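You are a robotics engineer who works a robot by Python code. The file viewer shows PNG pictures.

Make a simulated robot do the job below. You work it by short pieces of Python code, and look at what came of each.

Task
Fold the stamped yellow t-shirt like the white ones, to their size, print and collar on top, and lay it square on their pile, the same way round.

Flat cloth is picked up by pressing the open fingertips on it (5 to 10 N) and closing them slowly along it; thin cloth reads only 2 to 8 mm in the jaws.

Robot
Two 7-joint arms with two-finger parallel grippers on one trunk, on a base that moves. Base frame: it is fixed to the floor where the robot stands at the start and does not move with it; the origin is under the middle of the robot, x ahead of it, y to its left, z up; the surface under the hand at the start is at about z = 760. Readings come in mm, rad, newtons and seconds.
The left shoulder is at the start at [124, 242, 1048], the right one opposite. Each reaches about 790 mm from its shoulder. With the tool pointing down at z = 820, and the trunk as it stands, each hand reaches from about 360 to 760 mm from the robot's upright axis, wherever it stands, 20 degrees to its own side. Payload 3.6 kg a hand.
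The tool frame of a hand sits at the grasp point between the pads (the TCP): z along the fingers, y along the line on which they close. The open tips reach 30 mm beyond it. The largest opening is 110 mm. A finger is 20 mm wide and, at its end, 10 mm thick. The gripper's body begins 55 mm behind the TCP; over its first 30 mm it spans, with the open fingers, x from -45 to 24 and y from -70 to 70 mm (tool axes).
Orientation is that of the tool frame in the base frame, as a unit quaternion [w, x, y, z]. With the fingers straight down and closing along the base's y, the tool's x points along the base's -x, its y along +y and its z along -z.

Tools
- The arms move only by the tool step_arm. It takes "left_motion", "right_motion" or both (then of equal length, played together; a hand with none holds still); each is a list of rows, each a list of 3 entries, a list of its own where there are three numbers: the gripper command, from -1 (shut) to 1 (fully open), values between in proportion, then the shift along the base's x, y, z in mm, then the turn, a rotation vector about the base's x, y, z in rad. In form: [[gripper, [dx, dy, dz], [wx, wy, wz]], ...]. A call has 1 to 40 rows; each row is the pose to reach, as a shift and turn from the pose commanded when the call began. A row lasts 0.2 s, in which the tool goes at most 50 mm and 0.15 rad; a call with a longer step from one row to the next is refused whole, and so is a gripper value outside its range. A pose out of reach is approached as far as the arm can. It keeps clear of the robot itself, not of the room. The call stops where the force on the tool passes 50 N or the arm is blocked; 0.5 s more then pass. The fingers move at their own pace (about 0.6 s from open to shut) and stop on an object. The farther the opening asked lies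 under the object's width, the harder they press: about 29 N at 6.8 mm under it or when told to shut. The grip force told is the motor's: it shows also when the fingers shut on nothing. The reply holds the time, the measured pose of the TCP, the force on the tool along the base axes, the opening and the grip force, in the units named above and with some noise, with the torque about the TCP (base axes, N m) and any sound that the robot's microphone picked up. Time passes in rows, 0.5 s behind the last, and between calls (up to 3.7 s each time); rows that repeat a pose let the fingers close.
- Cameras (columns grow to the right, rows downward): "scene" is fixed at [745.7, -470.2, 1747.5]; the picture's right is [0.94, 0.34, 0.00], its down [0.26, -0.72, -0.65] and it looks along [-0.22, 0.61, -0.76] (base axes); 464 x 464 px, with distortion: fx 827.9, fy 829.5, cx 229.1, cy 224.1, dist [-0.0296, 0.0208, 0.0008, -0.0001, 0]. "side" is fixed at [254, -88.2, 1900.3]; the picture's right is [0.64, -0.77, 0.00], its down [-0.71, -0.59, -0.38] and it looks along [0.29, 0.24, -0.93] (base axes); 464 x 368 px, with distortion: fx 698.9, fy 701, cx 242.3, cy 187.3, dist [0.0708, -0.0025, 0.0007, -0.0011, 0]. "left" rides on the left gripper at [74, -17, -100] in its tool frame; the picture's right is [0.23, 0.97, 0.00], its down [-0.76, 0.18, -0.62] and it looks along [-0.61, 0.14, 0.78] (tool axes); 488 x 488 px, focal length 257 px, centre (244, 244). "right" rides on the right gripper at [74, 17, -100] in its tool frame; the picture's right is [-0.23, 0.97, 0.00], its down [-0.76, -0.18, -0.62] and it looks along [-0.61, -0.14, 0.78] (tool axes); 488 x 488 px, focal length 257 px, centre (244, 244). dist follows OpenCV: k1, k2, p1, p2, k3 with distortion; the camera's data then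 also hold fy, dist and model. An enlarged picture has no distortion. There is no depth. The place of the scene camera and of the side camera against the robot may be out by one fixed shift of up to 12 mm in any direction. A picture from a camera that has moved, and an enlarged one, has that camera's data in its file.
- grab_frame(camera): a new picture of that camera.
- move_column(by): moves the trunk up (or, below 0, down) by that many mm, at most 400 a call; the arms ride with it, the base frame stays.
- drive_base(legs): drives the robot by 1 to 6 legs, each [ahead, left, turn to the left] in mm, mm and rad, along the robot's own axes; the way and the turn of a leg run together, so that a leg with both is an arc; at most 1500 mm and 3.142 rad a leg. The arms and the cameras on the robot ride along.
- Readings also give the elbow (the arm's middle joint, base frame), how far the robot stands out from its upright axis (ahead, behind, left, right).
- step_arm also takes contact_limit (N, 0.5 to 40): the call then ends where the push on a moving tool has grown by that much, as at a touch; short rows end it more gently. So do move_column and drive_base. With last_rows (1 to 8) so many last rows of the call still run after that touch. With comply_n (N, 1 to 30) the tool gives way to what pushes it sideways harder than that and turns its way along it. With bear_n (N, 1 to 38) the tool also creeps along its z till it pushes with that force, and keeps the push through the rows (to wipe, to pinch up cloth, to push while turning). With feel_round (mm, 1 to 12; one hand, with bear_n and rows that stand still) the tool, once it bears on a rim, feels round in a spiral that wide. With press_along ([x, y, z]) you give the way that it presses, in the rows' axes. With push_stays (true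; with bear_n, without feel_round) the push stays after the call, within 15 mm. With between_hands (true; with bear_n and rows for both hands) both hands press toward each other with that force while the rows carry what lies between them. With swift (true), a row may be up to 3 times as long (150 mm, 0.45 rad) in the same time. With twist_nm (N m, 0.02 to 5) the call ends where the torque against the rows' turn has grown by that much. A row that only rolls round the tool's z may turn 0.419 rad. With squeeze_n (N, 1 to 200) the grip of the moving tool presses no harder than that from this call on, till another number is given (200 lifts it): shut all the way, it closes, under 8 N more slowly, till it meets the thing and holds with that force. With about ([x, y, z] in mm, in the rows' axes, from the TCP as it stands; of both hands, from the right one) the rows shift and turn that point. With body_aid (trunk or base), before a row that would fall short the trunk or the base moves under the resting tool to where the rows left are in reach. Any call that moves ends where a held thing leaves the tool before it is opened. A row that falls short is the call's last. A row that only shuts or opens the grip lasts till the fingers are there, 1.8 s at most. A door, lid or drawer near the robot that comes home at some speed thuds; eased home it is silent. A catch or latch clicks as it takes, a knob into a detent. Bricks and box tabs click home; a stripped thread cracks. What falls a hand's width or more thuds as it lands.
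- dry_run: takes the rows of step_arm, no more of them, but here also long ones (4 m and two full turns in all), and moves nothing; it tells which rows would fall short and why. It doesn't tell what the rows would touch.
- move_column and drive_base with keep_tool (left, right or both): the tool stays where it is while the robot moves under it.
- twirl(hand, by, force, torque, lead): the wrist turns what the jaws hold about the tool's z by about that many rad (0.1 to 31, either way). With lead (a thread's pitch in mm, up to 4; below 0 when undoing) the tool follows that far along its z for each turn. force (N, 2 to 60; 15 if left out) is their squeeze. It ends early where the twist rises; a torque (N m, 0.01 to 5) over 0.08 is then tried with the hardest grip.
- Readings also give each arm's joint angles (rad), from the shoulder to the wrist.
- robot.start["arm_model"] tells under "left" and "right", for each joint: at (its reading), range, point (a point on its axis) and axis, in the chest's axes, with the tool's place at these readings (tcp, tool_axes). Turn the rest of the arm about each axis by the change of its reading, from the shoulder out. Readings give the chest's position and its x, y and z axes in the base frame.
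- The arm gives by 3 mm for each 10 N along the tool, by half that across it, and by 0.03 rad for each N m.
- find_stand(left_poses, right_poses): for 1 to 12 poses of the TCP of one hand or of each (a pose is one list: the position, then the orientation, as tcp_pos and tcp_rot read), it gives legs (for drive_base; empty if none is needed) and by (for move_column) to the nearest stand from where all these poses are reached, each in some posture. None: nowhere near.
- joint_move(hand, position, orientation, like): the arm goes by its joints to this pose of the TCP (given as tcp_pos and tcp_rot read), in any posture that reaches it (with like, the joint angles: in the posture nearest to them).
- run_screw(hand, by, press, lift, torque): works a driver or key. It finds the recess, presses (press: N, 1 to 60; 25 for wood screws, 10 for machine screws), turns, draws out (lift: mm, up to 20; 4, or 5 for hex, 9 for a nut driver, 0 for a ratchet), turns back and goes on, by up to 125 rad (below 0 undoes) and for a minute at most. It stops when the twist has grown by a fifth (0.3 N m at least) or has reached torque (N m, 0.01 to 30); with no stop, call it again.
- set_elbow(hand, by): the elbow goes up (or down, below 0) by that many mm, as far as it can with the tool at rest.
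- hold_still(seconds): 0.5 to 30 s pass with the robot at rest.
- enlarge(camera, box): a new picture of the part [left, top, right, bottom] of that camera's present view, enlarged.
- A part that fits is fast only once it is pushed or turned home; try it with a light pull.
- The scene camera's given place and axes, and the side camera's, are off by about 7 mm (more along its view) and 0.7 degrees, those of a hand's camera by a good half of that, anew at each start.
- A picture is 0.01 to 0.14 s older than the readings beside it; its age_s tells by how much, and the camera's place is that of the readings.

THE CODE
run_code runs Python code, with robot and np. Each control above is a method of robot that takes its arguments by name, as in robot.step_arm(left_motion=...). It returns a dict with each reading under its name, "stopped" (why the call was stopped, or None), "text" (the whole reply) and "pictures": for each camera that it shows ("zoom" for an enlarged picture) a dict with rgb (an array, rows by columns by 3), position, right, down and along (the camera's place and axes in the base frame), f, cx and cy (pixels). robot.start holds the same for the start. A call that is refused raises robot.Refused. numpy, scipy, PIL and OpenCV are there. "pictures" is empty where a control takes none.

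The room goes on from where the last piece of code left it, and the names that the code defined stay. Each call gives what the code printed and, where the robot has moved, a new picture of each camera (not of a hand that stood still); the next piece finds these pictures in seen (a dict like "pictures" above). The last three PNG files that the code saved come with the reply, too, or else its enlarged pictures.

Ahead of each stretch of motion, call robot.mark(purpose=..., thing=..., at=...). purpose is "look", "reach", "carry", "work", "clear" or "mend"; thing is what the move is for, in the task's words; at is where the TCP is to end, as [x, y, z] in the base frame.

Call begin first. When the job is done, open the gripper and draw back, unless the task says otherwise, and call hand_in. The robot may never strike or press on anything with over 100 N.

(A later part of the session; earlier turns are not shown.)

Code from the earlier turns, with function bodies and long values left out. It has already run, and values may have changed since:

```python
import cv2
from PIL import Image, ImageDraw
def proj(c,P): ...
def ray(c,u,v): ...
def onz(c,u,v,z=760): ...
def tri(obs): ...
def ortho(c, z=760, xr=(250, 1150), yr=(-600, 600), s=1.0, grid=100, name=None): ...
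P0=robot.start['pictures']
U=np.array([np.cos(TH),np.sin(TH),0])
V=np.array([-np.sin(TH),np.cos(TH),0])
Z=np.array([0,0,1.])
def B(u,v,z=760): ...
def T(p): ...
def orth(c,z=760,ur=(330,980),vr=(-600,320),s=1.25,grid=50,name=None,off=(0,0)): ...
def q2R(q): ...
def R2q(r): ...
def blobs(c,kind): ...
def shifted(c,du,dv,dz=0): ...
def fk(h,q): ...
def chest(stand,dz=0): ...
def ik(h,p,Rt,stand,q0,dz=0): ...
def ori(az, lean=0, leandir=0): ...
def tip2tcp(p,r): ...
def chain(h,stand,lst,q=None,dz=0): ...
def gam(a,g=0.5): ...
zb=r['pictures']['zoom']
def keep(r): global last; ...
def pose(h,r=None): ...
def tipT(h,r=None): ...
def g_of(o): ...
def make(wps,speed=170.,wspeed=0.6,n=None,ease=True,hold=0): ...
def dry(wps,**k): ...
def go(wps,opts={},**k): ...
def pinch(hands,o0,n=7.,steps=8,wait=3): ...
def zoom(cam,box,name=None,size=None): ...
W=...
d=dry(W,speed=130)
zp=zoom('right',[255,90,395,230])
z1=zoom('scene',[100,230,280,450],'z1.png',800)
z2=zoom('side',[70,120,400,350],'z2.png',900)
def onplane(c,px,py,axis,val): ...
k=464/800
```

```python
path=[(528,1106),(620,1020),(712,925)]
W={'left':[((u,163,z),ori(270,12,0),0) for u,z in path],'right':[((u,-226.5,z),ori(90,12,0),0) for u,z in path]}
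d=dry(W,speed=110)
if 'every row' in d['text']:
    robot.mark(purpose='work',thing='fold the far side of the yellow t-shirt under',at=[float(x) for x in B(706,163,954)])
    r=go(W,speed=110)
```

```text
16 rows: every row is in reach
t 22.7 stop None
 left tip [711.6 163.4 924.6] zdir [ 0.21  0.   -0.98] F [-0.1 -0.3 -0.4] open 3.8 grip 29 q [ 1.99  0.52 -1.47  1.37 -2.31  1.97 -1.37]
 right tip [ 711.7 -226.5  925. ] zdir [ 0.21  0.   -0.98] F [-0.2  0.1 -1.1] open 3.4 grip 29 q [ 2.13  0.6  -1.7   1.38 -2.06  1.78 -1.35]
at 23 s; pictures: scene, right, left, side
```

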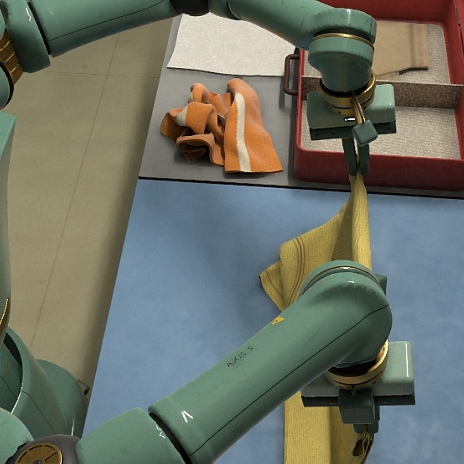

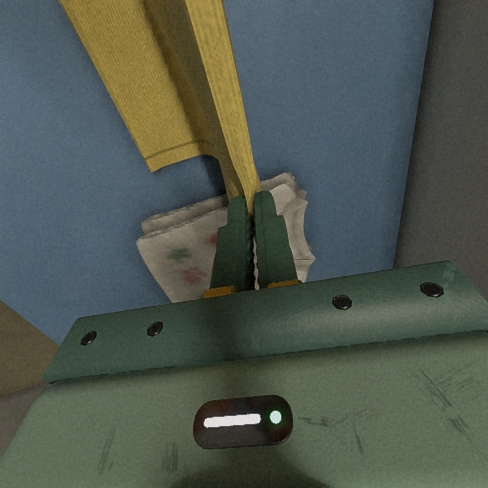

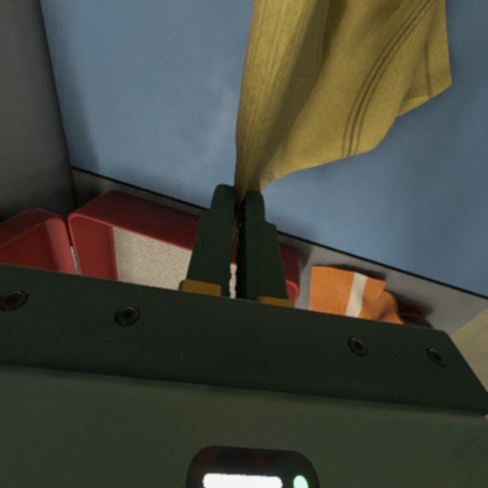

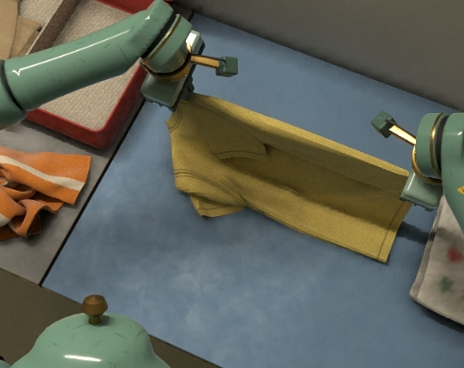

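```python
P3=dict(seen)
z2=zoom('side',[150,70,420,290],'z2.png',1000)
z1=zoom('scene',[240,160,400,330],'z1.png',800)
a=orth(shifted(z2,12,1),z=763,ur=(480,800),vr=(-280,240),s=2,grid=20); b=orth(P3['right'],z=763,ur=(480,800),vr=(-280,240),s=2,grid=20)
Image.fromarray(np.vstack([a,b])).save('o.png')
```

```text
at 23 s; pictures: z2.png, z1.png, o.png
```

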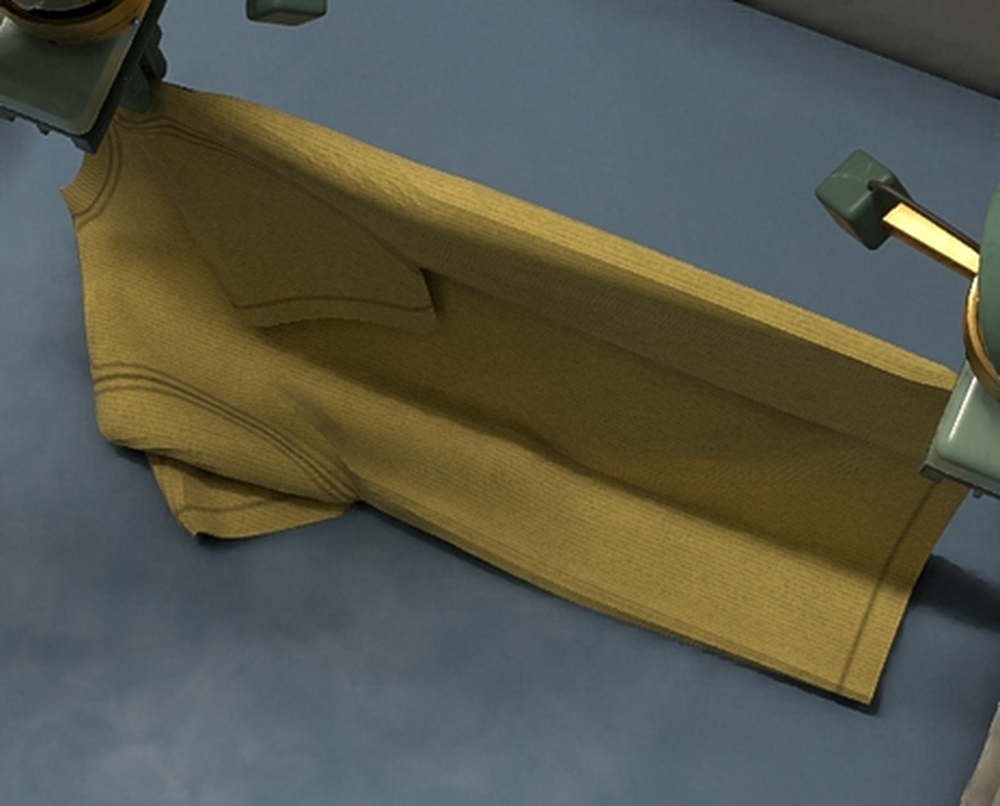

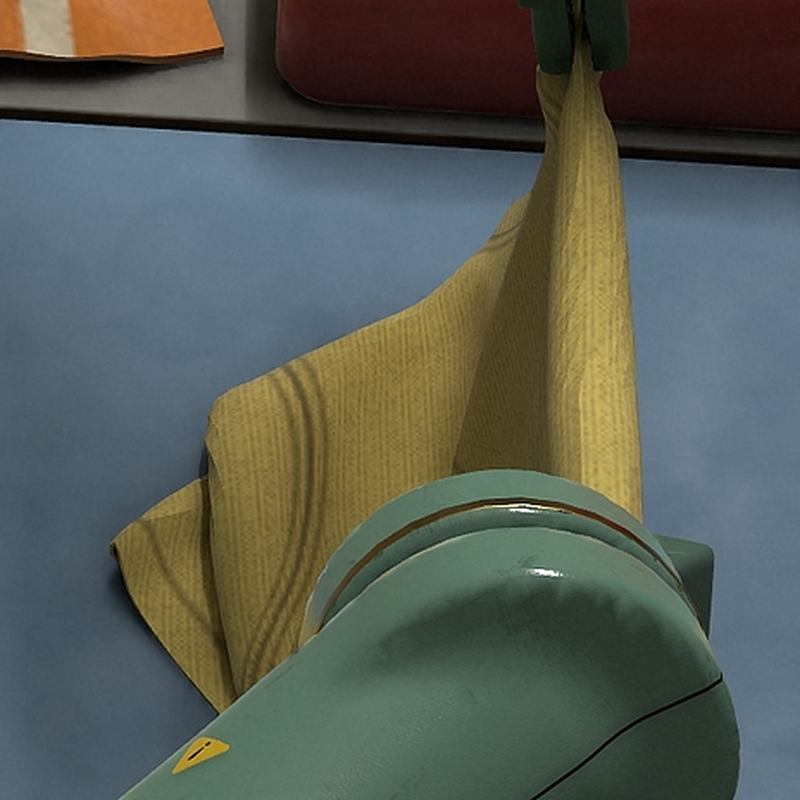

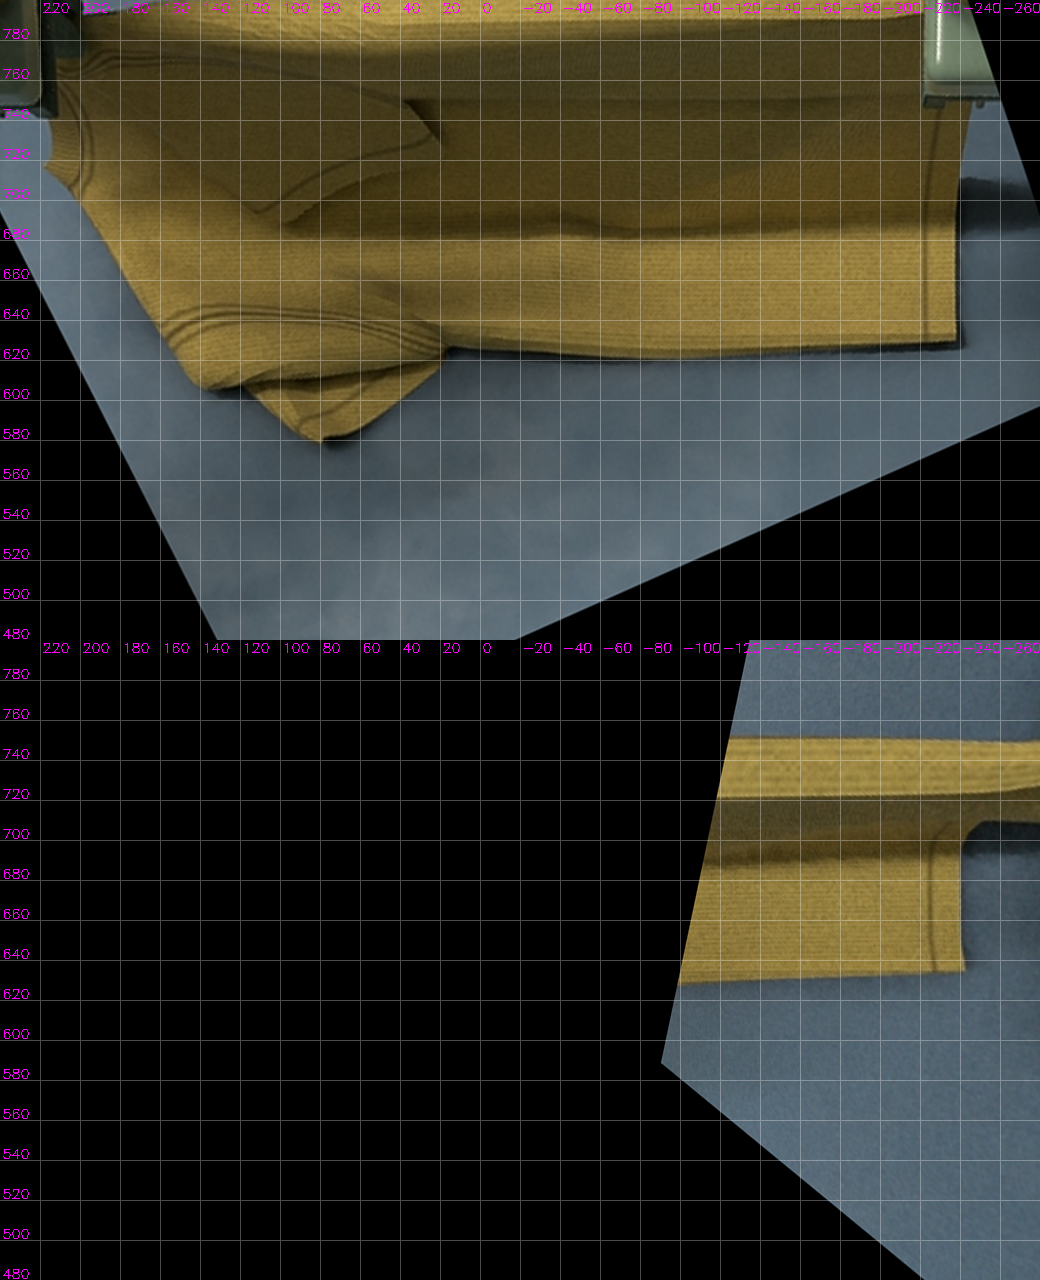

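```python
path=[(650,990),(603,1056)]
W={'left':[((u,163,z),ori(270,12,0),0) for u,z in path],'right':[((u,-226.5,z),ori(90,12,0),0) for u,z in path]}
robot.mark(purpose='mend',thing='open the pleat in the sleeve of the yellow t-shirt',at=[float(x) for x in B(597,163,1085)])
r=go(W,speed=110)
z2=zoom('side',[110,90,380,310],'z2.png',1000)
z1=zoom('scene',[220,160,380,330],'z1.png',800)
```

```text
t 25.6 stop None
 left tip [ 603.4  163.  1056. ] zdir [ 0.21 -0.01 -0.98] F [ 0.1 -1.  -0.3] open 3.8 grip 29 q [ 2.28  0.64 -1.41  1.66 -2.22  2.31 -1.35]
 right tip [ 602.7 -226.8 1055.6] zdir [ 0.21 -0.   -0.98] F [ 0.3  0.3 -0.3] open 3.4 grip 29 q [ 2.46  0.73 -1.67  1.68 -1.98  2.1  -1.34]
at 27 s; pictures: scene, right, left, side, z2.png, z1.png
```

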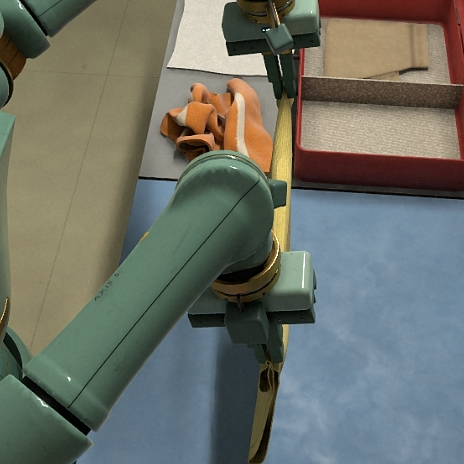

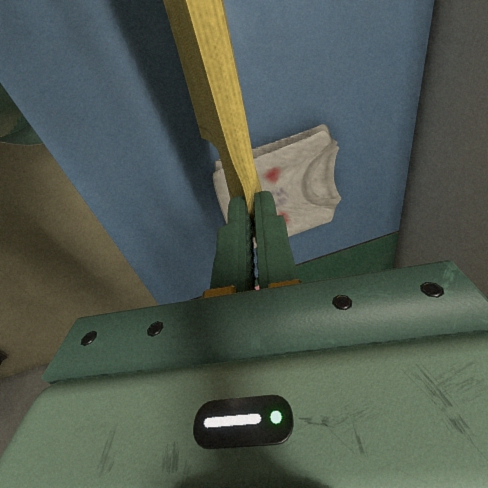

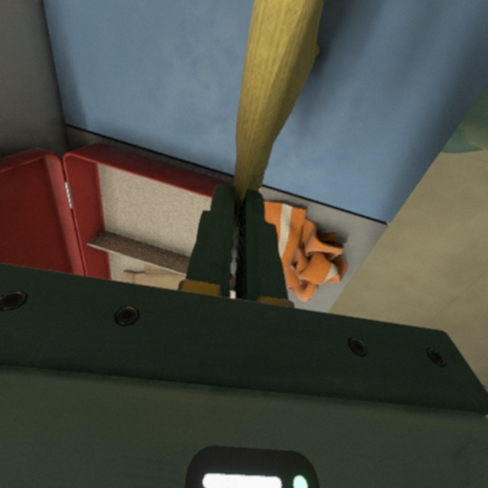

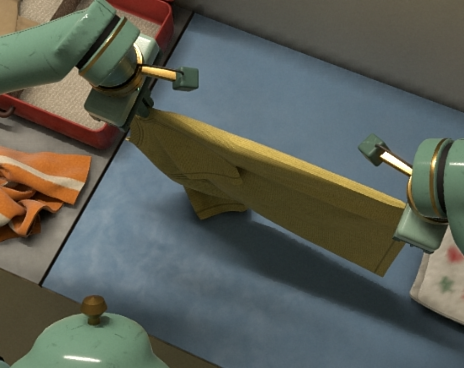

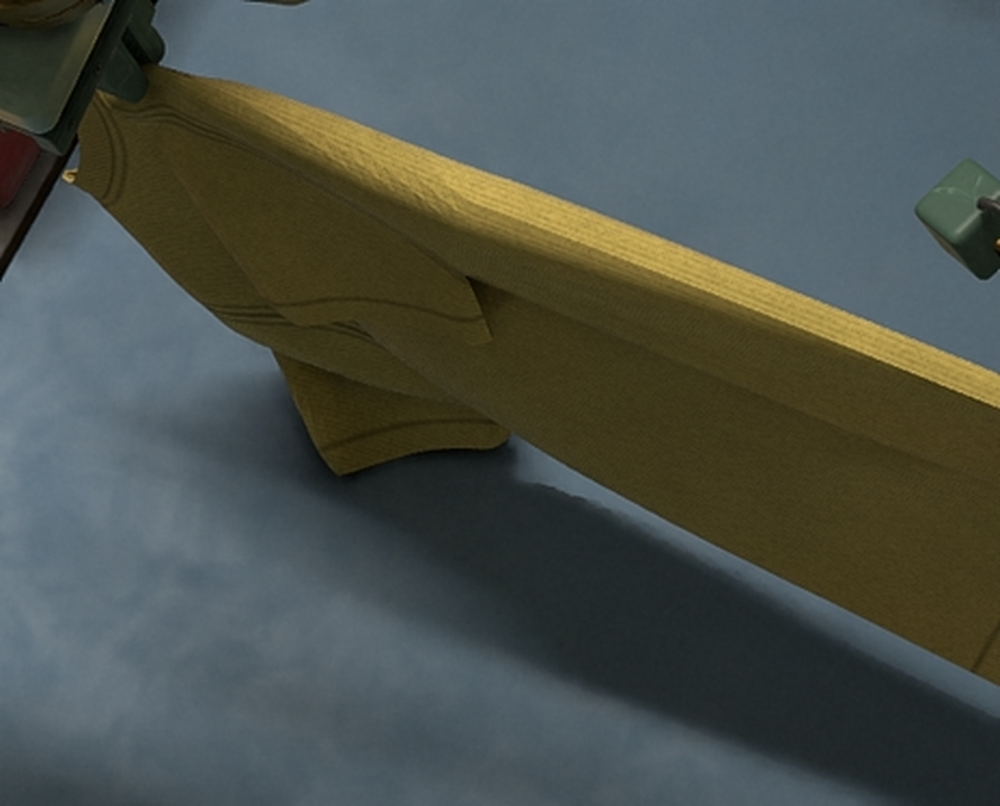

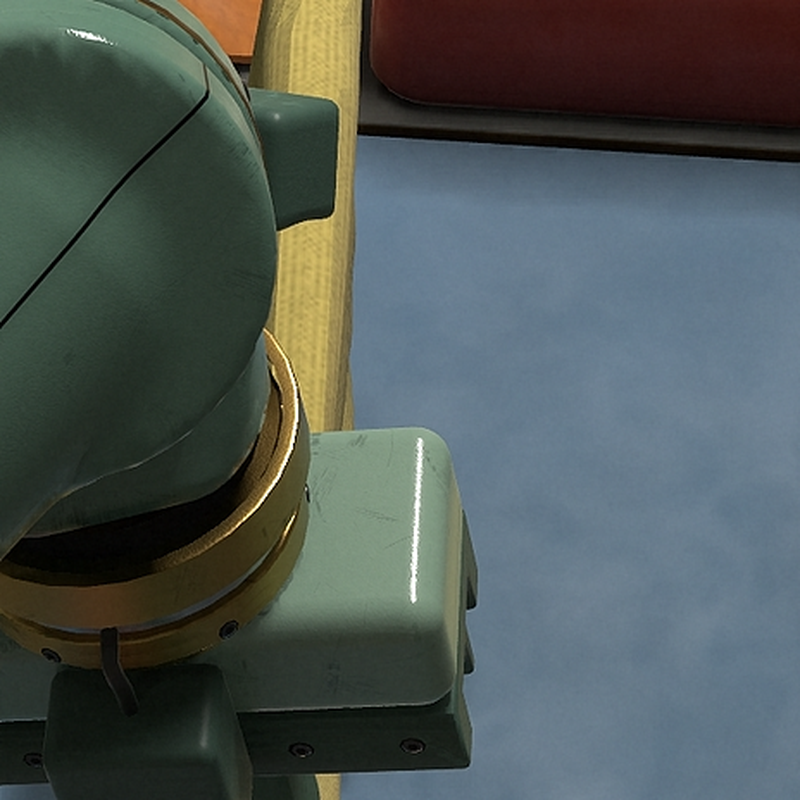

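```python
path=[(645,1053),(710,995),(770,928)]
W={'left':[((u,163,z),ori(270,14,0),0) for u,z in path],'right':[((u,-226.5,z),ori(90,14,0),0) for u,z in path]}
d=dry(W,speed=100)
if 'every row' in d['text']:
    robot.mark(purpose='work',thing='fold the far side of the yellow t-shirt under',at=[float(x) for x in B(763,163,957)])
    r=go(W,speed=100)
    z2=zoom('side',[160,50,440,280],'z2.png',1000)
    pr=robot.grab_frame(camera='right')['pictures']['right']; pl=robot.grab_frame(camera='left')['pictures']['left']
    a=orth(shifted(z2,12,1),z=763,ur=(540,820),vr=(-280,240),s=2,grid=20); b=orth(pr,z=763,ur=(540,820),vr=(-280,240),s=2,grid=20);c=orth(pl,z=763,ur=(540,820),vr=(-280,240),s=2,grid=20)
    b[:,:520]=c[:,:520]
    Image.fromarray(np.vstack([a,b])).save('o.png')
```

```text
13 rows: every row is in reach
t 30.0 stop None
 left tip [769.6 162.7 927.2] zdir [ 0.24  0.01 -0.97] F [-0.5 -0.2 -0.4] open 3.8 grip 28 q [ 2.    0.36 -1.5   1.01 -2.28  1.88 -1.52]
 right tip [ 770.4 -226.5  928.3] zdir [ 0.24 -0.   -0.97] F [ 0.1 -0.3 -0.5] open 3.4 grip 29 q [ 2.1   0.43 -1.72  1.02 -2.03  1.73 -1.52]
at 30 s; pictures: scene, right, left, side, z2.png, o.png
```

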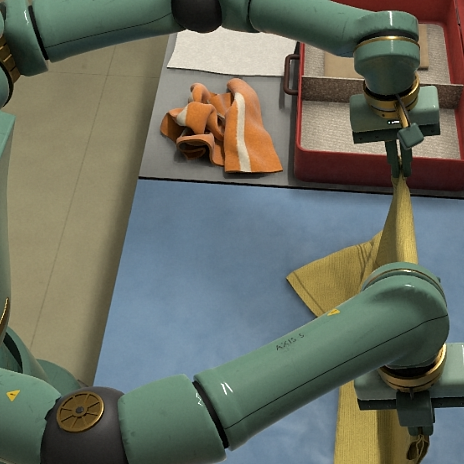

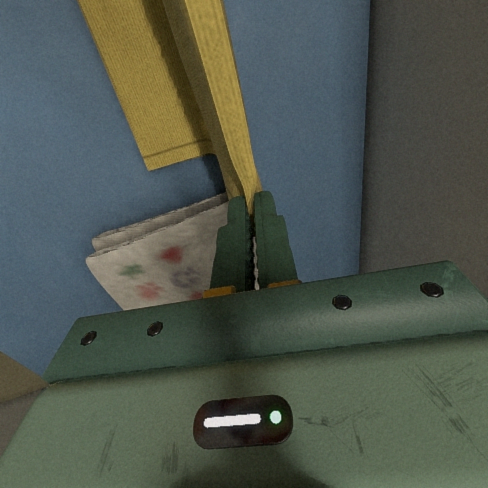

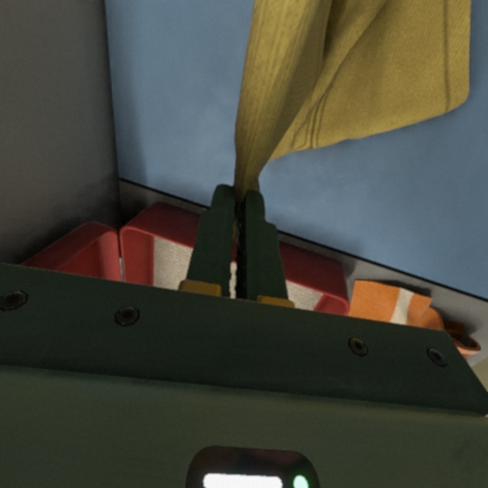

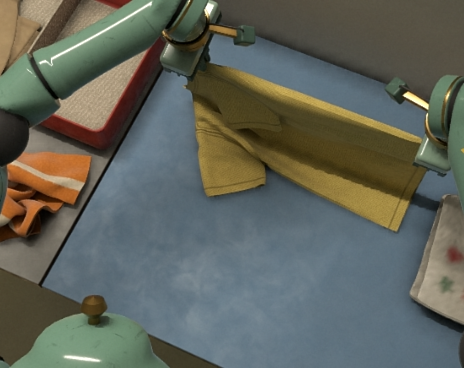

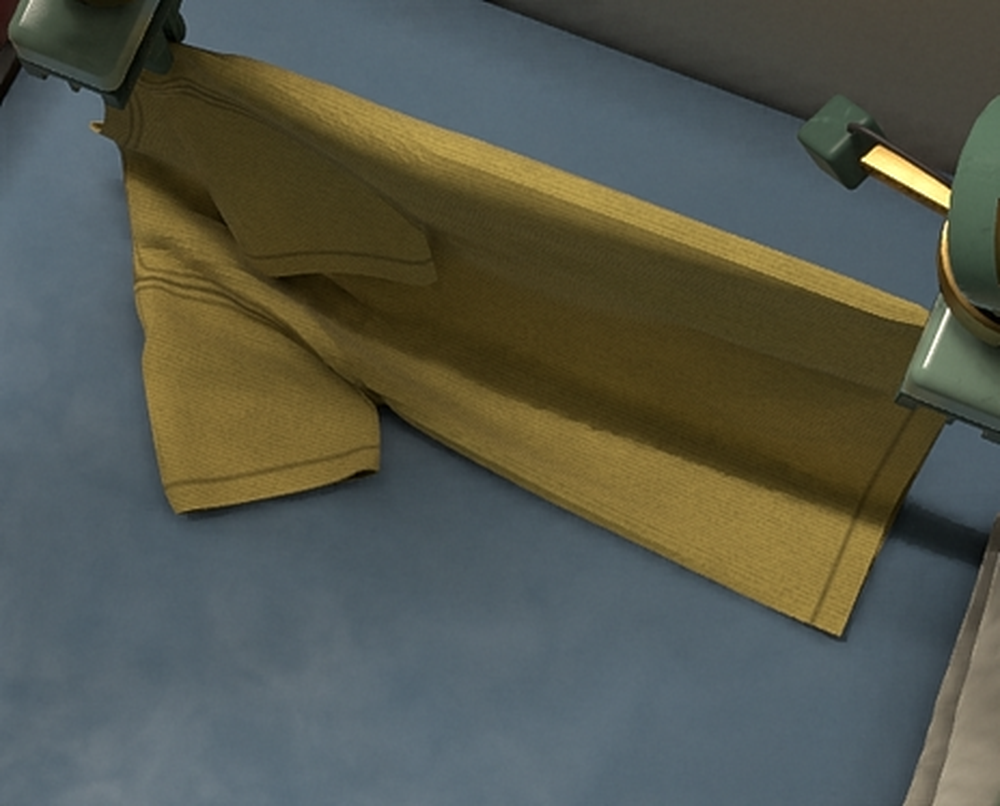

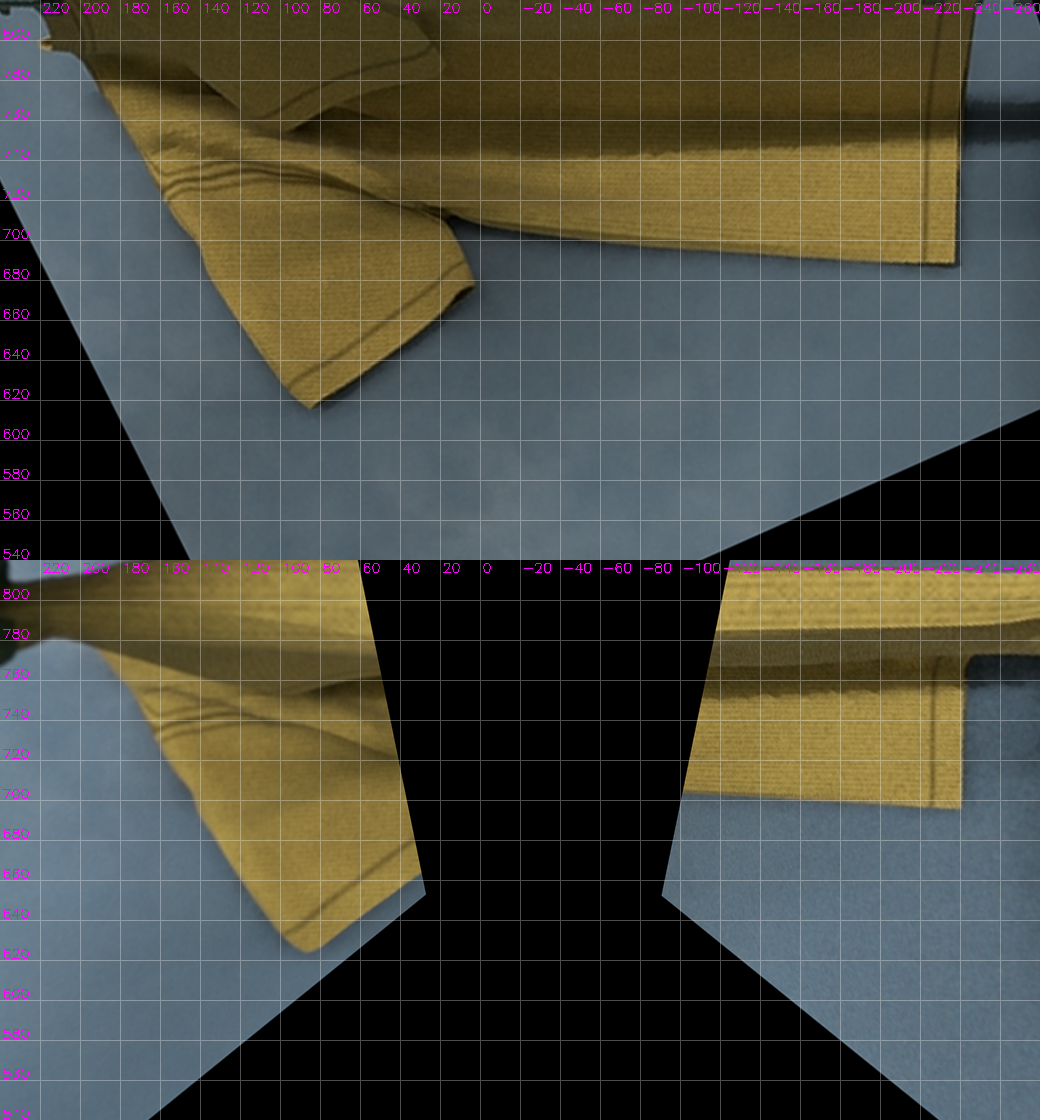

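```python
P4=dict(seen)
z1=zoom('scene',[280,170,440,330],'z1.png',800)
z3=zoom('left',[210,0,488,230],'z3.png',900)
z2=zoom('side',[175,70,305,205],'z2.png',900)
```

```text
at 30 s; pictures: z1.png, z3.png, z2.png
```

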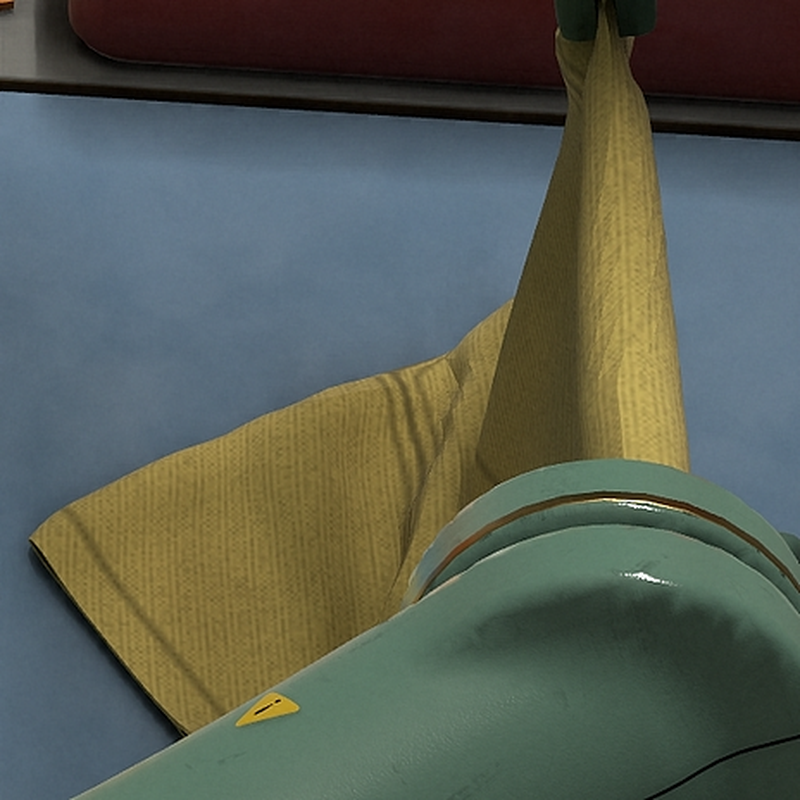

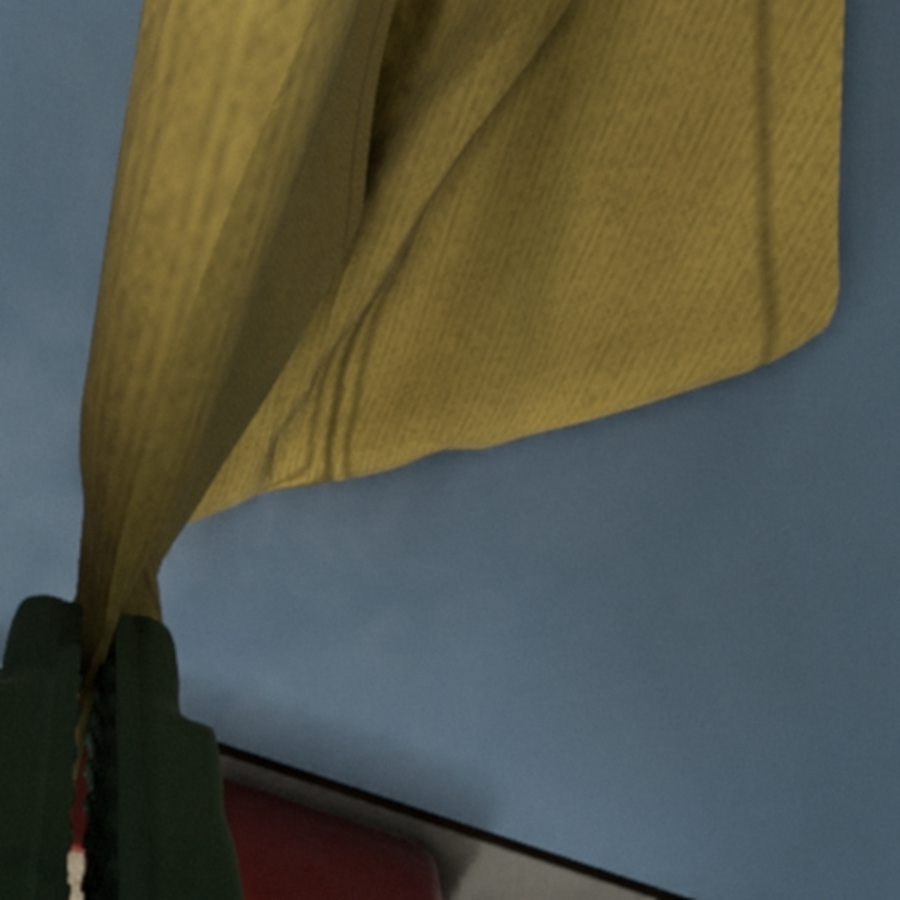

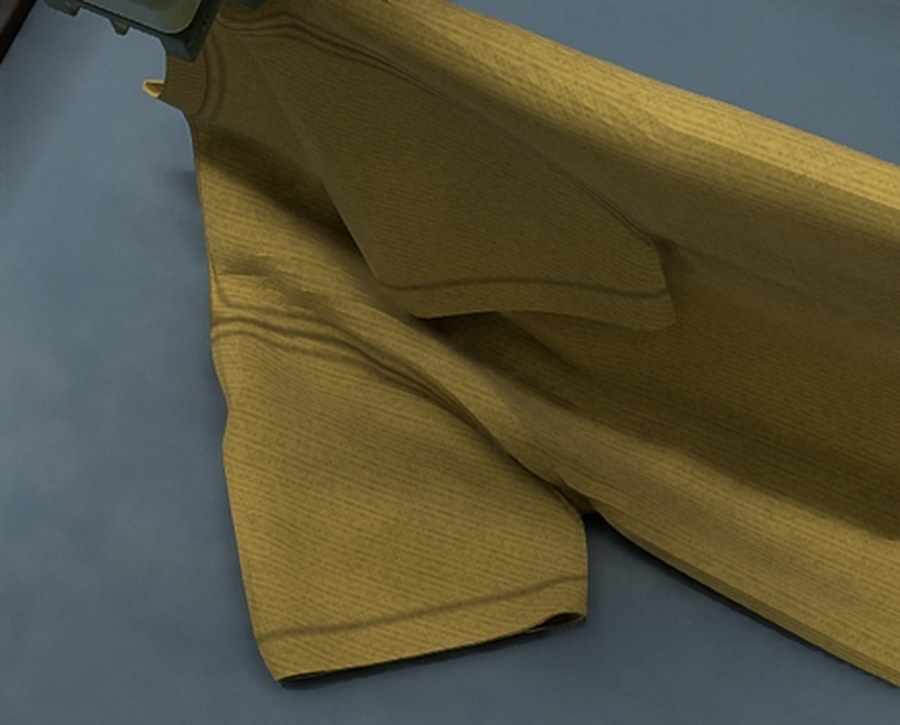

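```python
W={'left':[((748,163,912),ori(270,16,0),0),((686,163,848),ori(270,25,0),0)],'right':[((744,-226.5,910),ori(90,16,0),0),((678,-226.5,846),ori(90,25,0),0)]}
robot.mark(purpose='work',thing='fold both sides of the yellow t-shirt under',at=[float(x) for x in B(673,163,875)])
r=go(W,speed=80)
def look(z=768,ur=(540,820),vr=(-280,240),box=[160,50,440,280]):
    z2=zoom('side',box,'z2.png',1000)
    pr=robot.grab_frame(camera='right')['pictures']['right']; pl=robot.grab_frame(camera='left')['pictures']['left']
    a=orth(shifted(z2,12,1),z=z,ur=ur,vr=vr,s=2,grid=20); b=orth(pr,z=z,ur=ur,vr=vr,s=2,grid=20);c=orth(pl,z=z,ur=ur,vr=vr,s=2,grid=20)
    n=b.shape[1]//2; b[:,:n]=c[:,:n]
    Image.fromarray(np.vstack([a,b])).save('o.png'); return z2,pl,pr
_=look()
```

```text
t 32.7 stop None
 left tip [685.8 162.7 849.1] zdir [ 0.42 -0.01 -0.91] F [-0.1 -0.5  0. ] open 3.8 grip 29 q [ 1.78  0.69 -1.44  1.78 -2.54  1.74 -1.01]
 right tip [ 677.2 -226.1  846.2] zdir [ 0.42  0.01 -0.91] F [ 0.3  0.2 -1. ] open 3.4 grip 29 q [ 1.98  0.8  -1.72  1.83 -2.34  1.51 -0.91]
at 33 s; pictures: scene, right, left, side, z2.png, o.png
```

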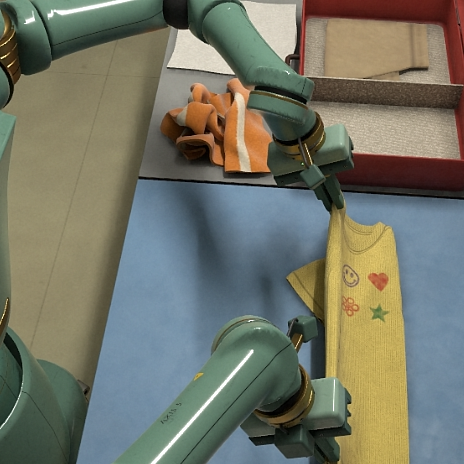

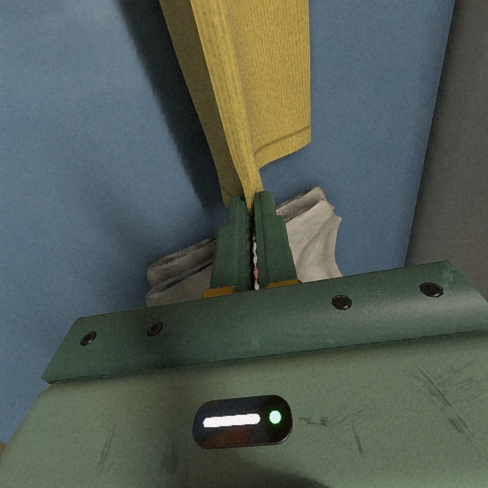

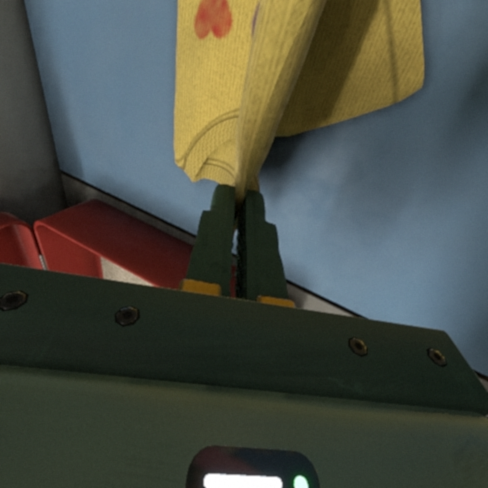

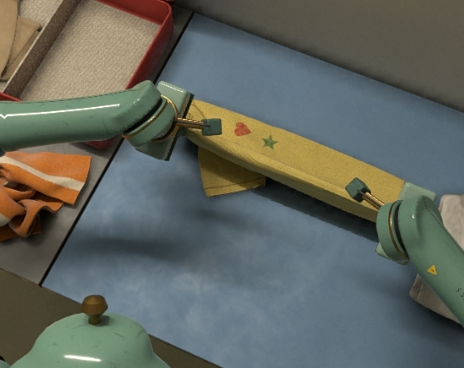

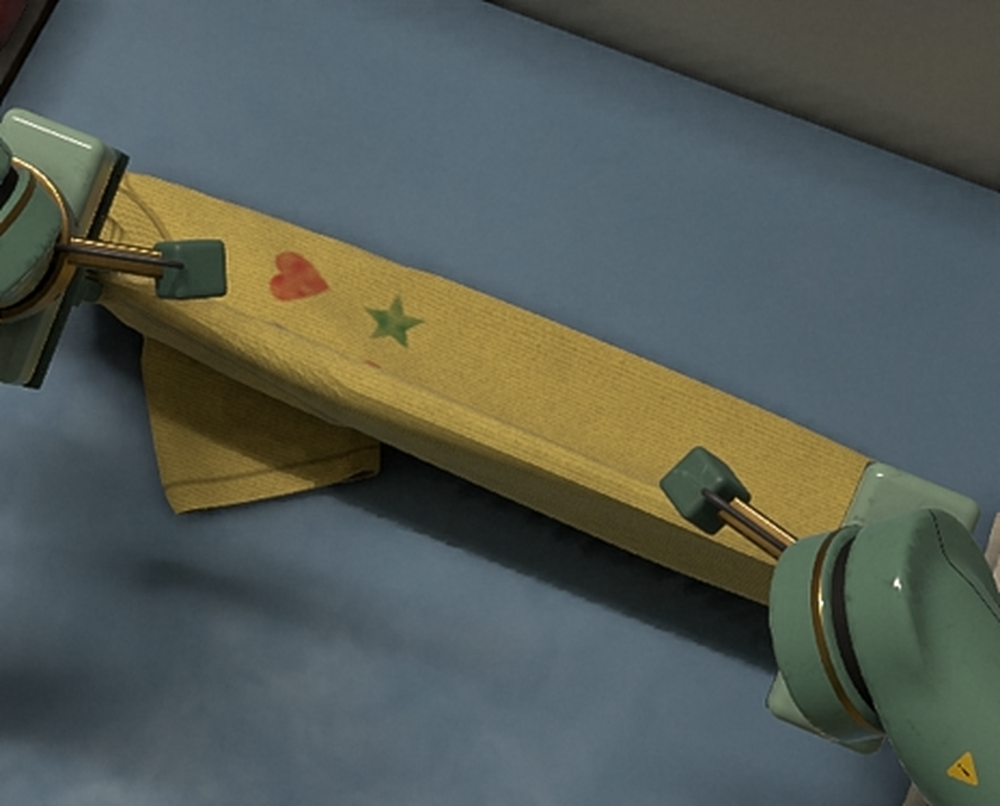

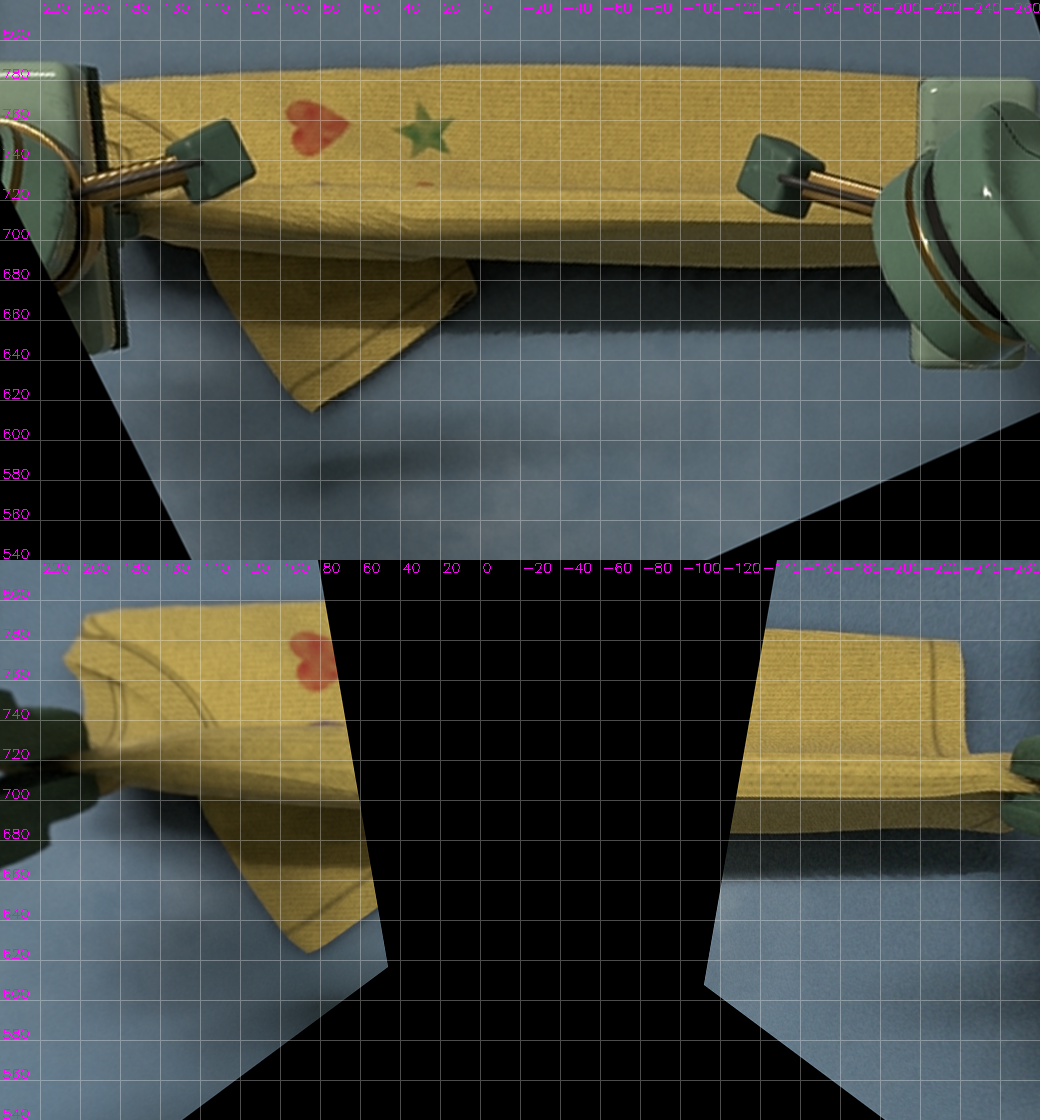

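```python
W={'left':[((669,163,818),ori(270,29,0),0),((644,163,790),ori(270,32,0),0),((617,163,776),ori(270,34,0),0)],
   'right':[((661,-226.5,815),ori(90,29,0),0),((636,-226.5,789),ori(90,32,0),0),((610,-226.5,775),ori(90,34,0),0)]}
d=dry(W,speed=60)
if 'every row' in d['text']:
    robot.mark(purpose='work',thing='fold both sides of the yellow t-shirt under',at=[float(x) for x in B(600,163,801)])
    r=go(W,speed=60)
    _=look(z=770,box=[150,70,430,300])
```

```text
11 rows: every row is in reach
t 35.5 stop None
 left tip [617.4 164.1 776.6] zdir [ 0.56 -0.   -0.83] F [ 0.2 -1.  -0.1] open 3.8 grip 29 q [ 1.73  0.81 -1.73  2.15 -2.86  1.57 -0.54]
 right tip [ 610.9 -226.3  775.5] zdir [ 0.56 -0.   -0.83] F [ 0.1  0.5 -0.8] open 3.4 grip 29 q [ 1.8   0.92 -1.82  2.18 -2.8   1.46 -0.53]
at 36 s; pictures: scene, right, left, side, z2.png, o.png
```

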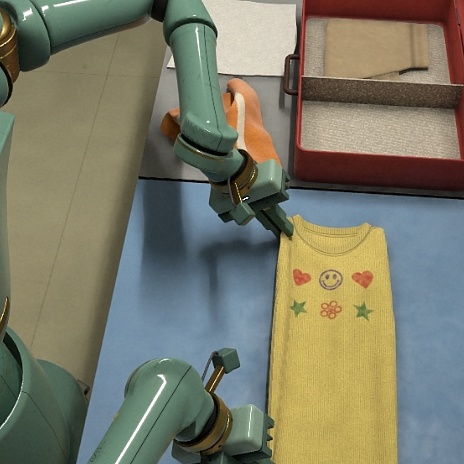

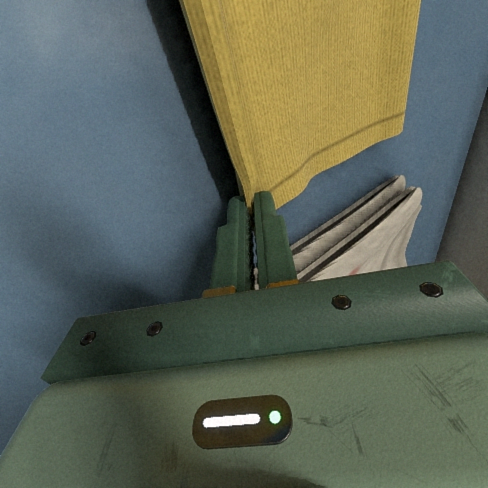

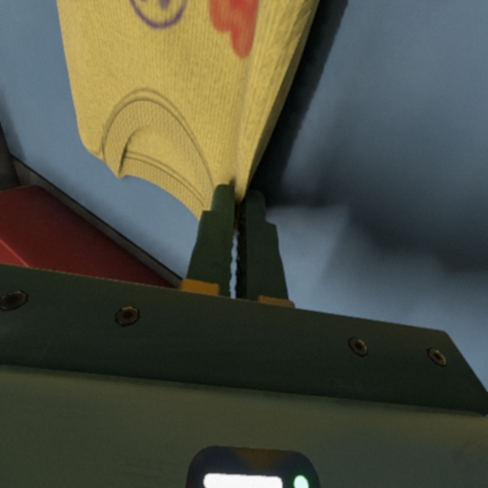

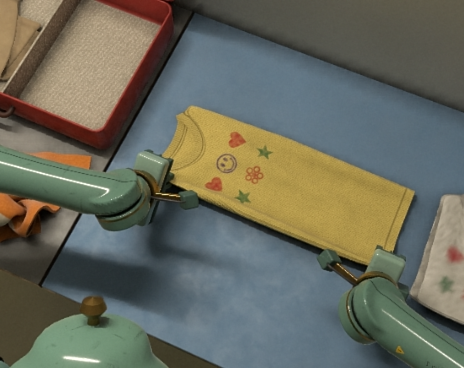

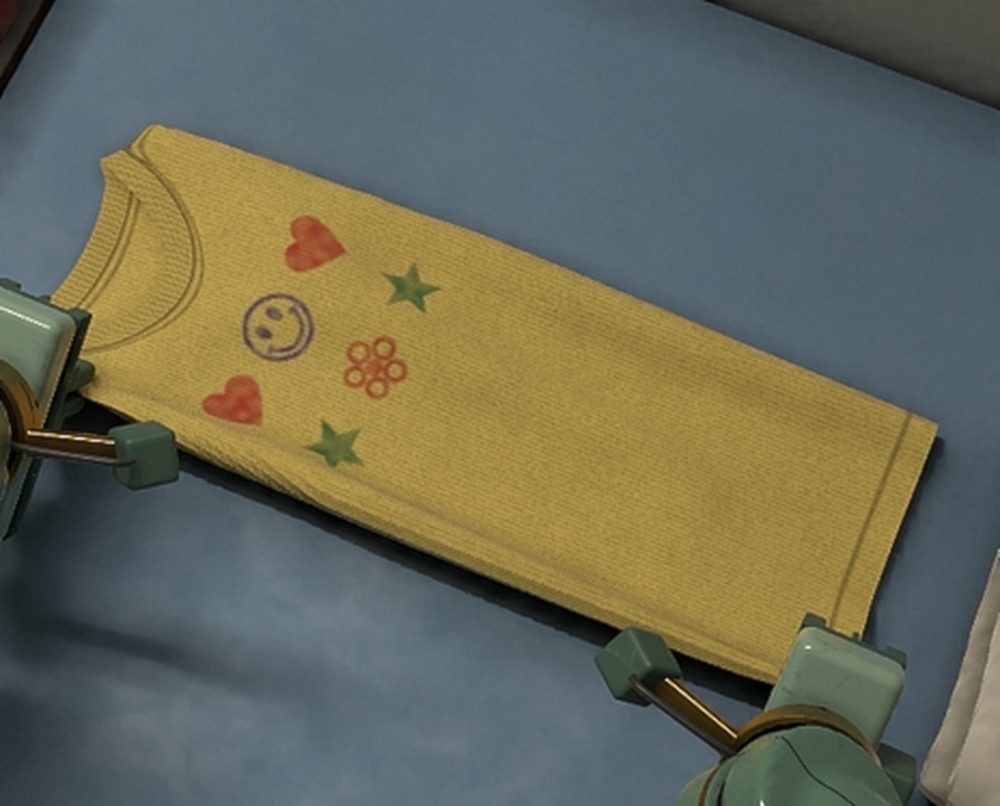

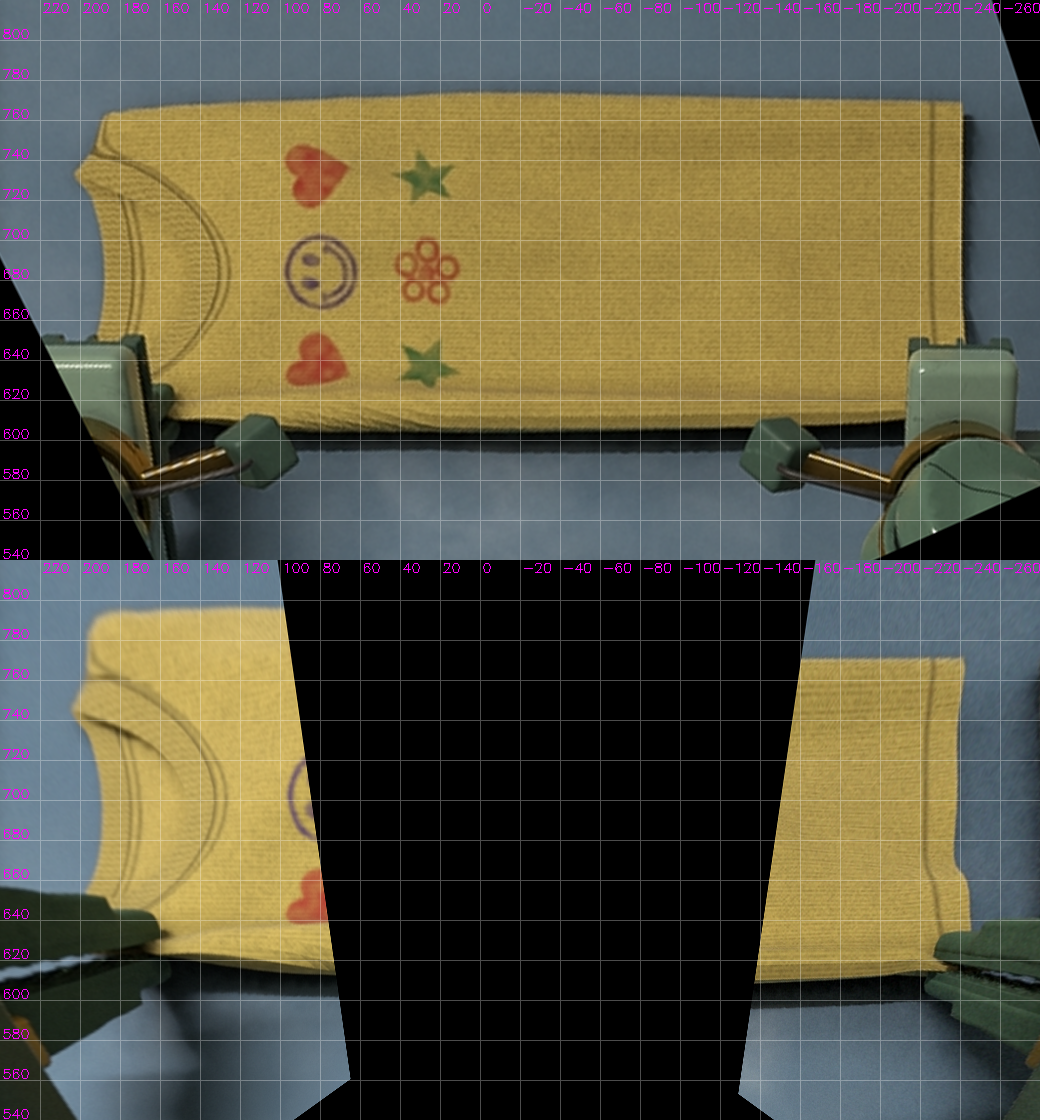

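```python
def P7(tip,r): return [float(x) for x in tip2tcp(B(*tip),r)]+[float(x) for x in R2q(r)]
for tl,tr in [(12,12),(18,4),(20,0)]:
    L=[P7((617,-29,763),ori(0,tl,0)),P7((617,-29,1030),ori(0,tl,0))]; Rr=[P7((753,-29,763),ori(0,tr,180)),P7((753,-29,1030),ori(0,tr,180))]
    print(tl,tr,robot.find_stand(left_poses=L,right_poses=Rr)['text'].replace('\n',' '))
# hand-to-hand clearance, tested at a place that is in reach from here
for tl,tr in [(0,0),(6,6),(10,10),(14,14),(18,18)]:
    W={'left':[((590,163,840),ori(270,20,0),30),((500,-29,860),ori(360,tl,0),60),((500,-29,830),None,60)],'right':[((590,-226,840),ori(90,20,0),30),((636,-100,860),ori(0,tr,180),60),((636,-29,830),None,60)]}
    print(tl,tr,end=' '); dry(W,speed=220,wspeed=.7)
```

```text
12 12 legs: [[150.0, 0.0, 0.0], [0.0, 0.0, 0.262]] by: 0.0
18 4 legs: [[150.0, 0.0, 0.0], [0.0, 0.0, 0.262]] by: 0.0
20 0 legs: [[150.0, 0.0, 0.0], [0.0, 0.0, 0.262]] by: 0.0
0 0 17 rows: every row is in reach
6 6 18 rows: every row is in reach
10 10 18 rows: every row is in reach
14 14 18 rows: every row is in reach
18 18 18 rows: every row is in reach
at 36 s; pictures: scene, side
```

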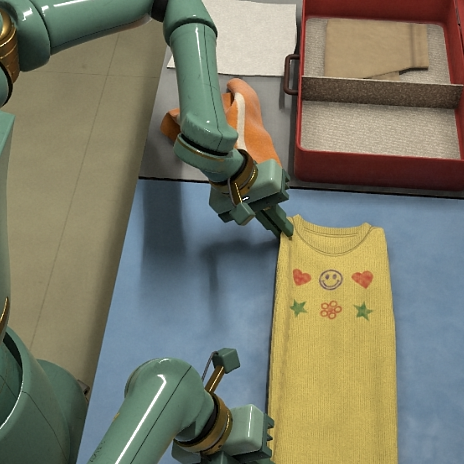

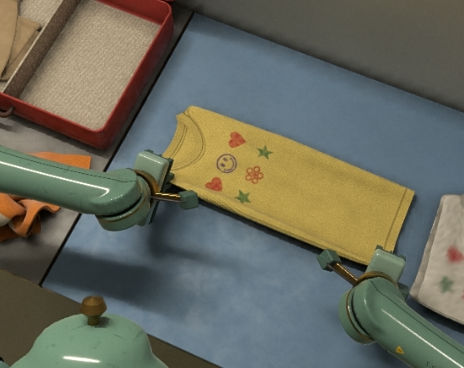

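```python
def boxpts(x0,x1,y0,y1,z0,z1): return np.array([[x,y,z] for x in (x0,x1) for y in (y0,y1) for z in (z0,z1)],float)
EDG=[(a,b) for a in range(8) for b in range(a+1,8) if bin(a^b).count('1')==1]
def model(h):
    s=-1 if h=='left' else 1
    return dict(body=boxpts(-45,24,-70,70,-85,-55),cam=boxpts(58,100,s*17-19,s*17+19,-128,-88),box=boxpts(-75,-40,-20,20,-140,-85),fing=boxpts(-10,10,-5,5,-55,30))
def overlay(c,h,p,rr,sc=1,crop=None):
    im=cv2.resize(c['rgb'],None,fx=sc,fy=sc,interpolation=cv2.INTER_CUBIC).copy()
    for k,pts in model(h).items():
        uv=(proj(c,p+rr.apply(pts))+.0)*sc
        for a,b in EDG: cv2.line(im,tuple(np.int32(uv[a])),tuple(np.int32(uv[b])),(255,0,255),1)
    for z,rad in ((-125,45),(-160,50)):
        an=np.linspace(0,2*np.pi,40); uv=proj(c,p+rr.apply(np.c_[rad*np.cos(an),rad*np.sin(an),np.full(40,z)]))*sc
        cv2.polylines(im,[np.int32(uv)],True,(0,255,255),1)
    if crop: im=im[crop[1]*sc:crop[3]*sc,crop[0]*sc:crop[2]*sc]
    return im
a=overlay(P0['scene'],'left',*pose('left',robot.start),sc=4,crop=(20,0,190,180))
b=overlay(shifted(P0['side'],12,1),'left',*pose('left',robot.start),sc=4,crop=(0,160,170,340))
Image.fromarray(np.hstack([a,b])).save('m1.png')
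Image.fromarray(overlay(zb,'right',*pose('right',robot.start),sc=2)).save('m2.png')
```

```text
at 36 s; pictures: m1.png, m2.png
```

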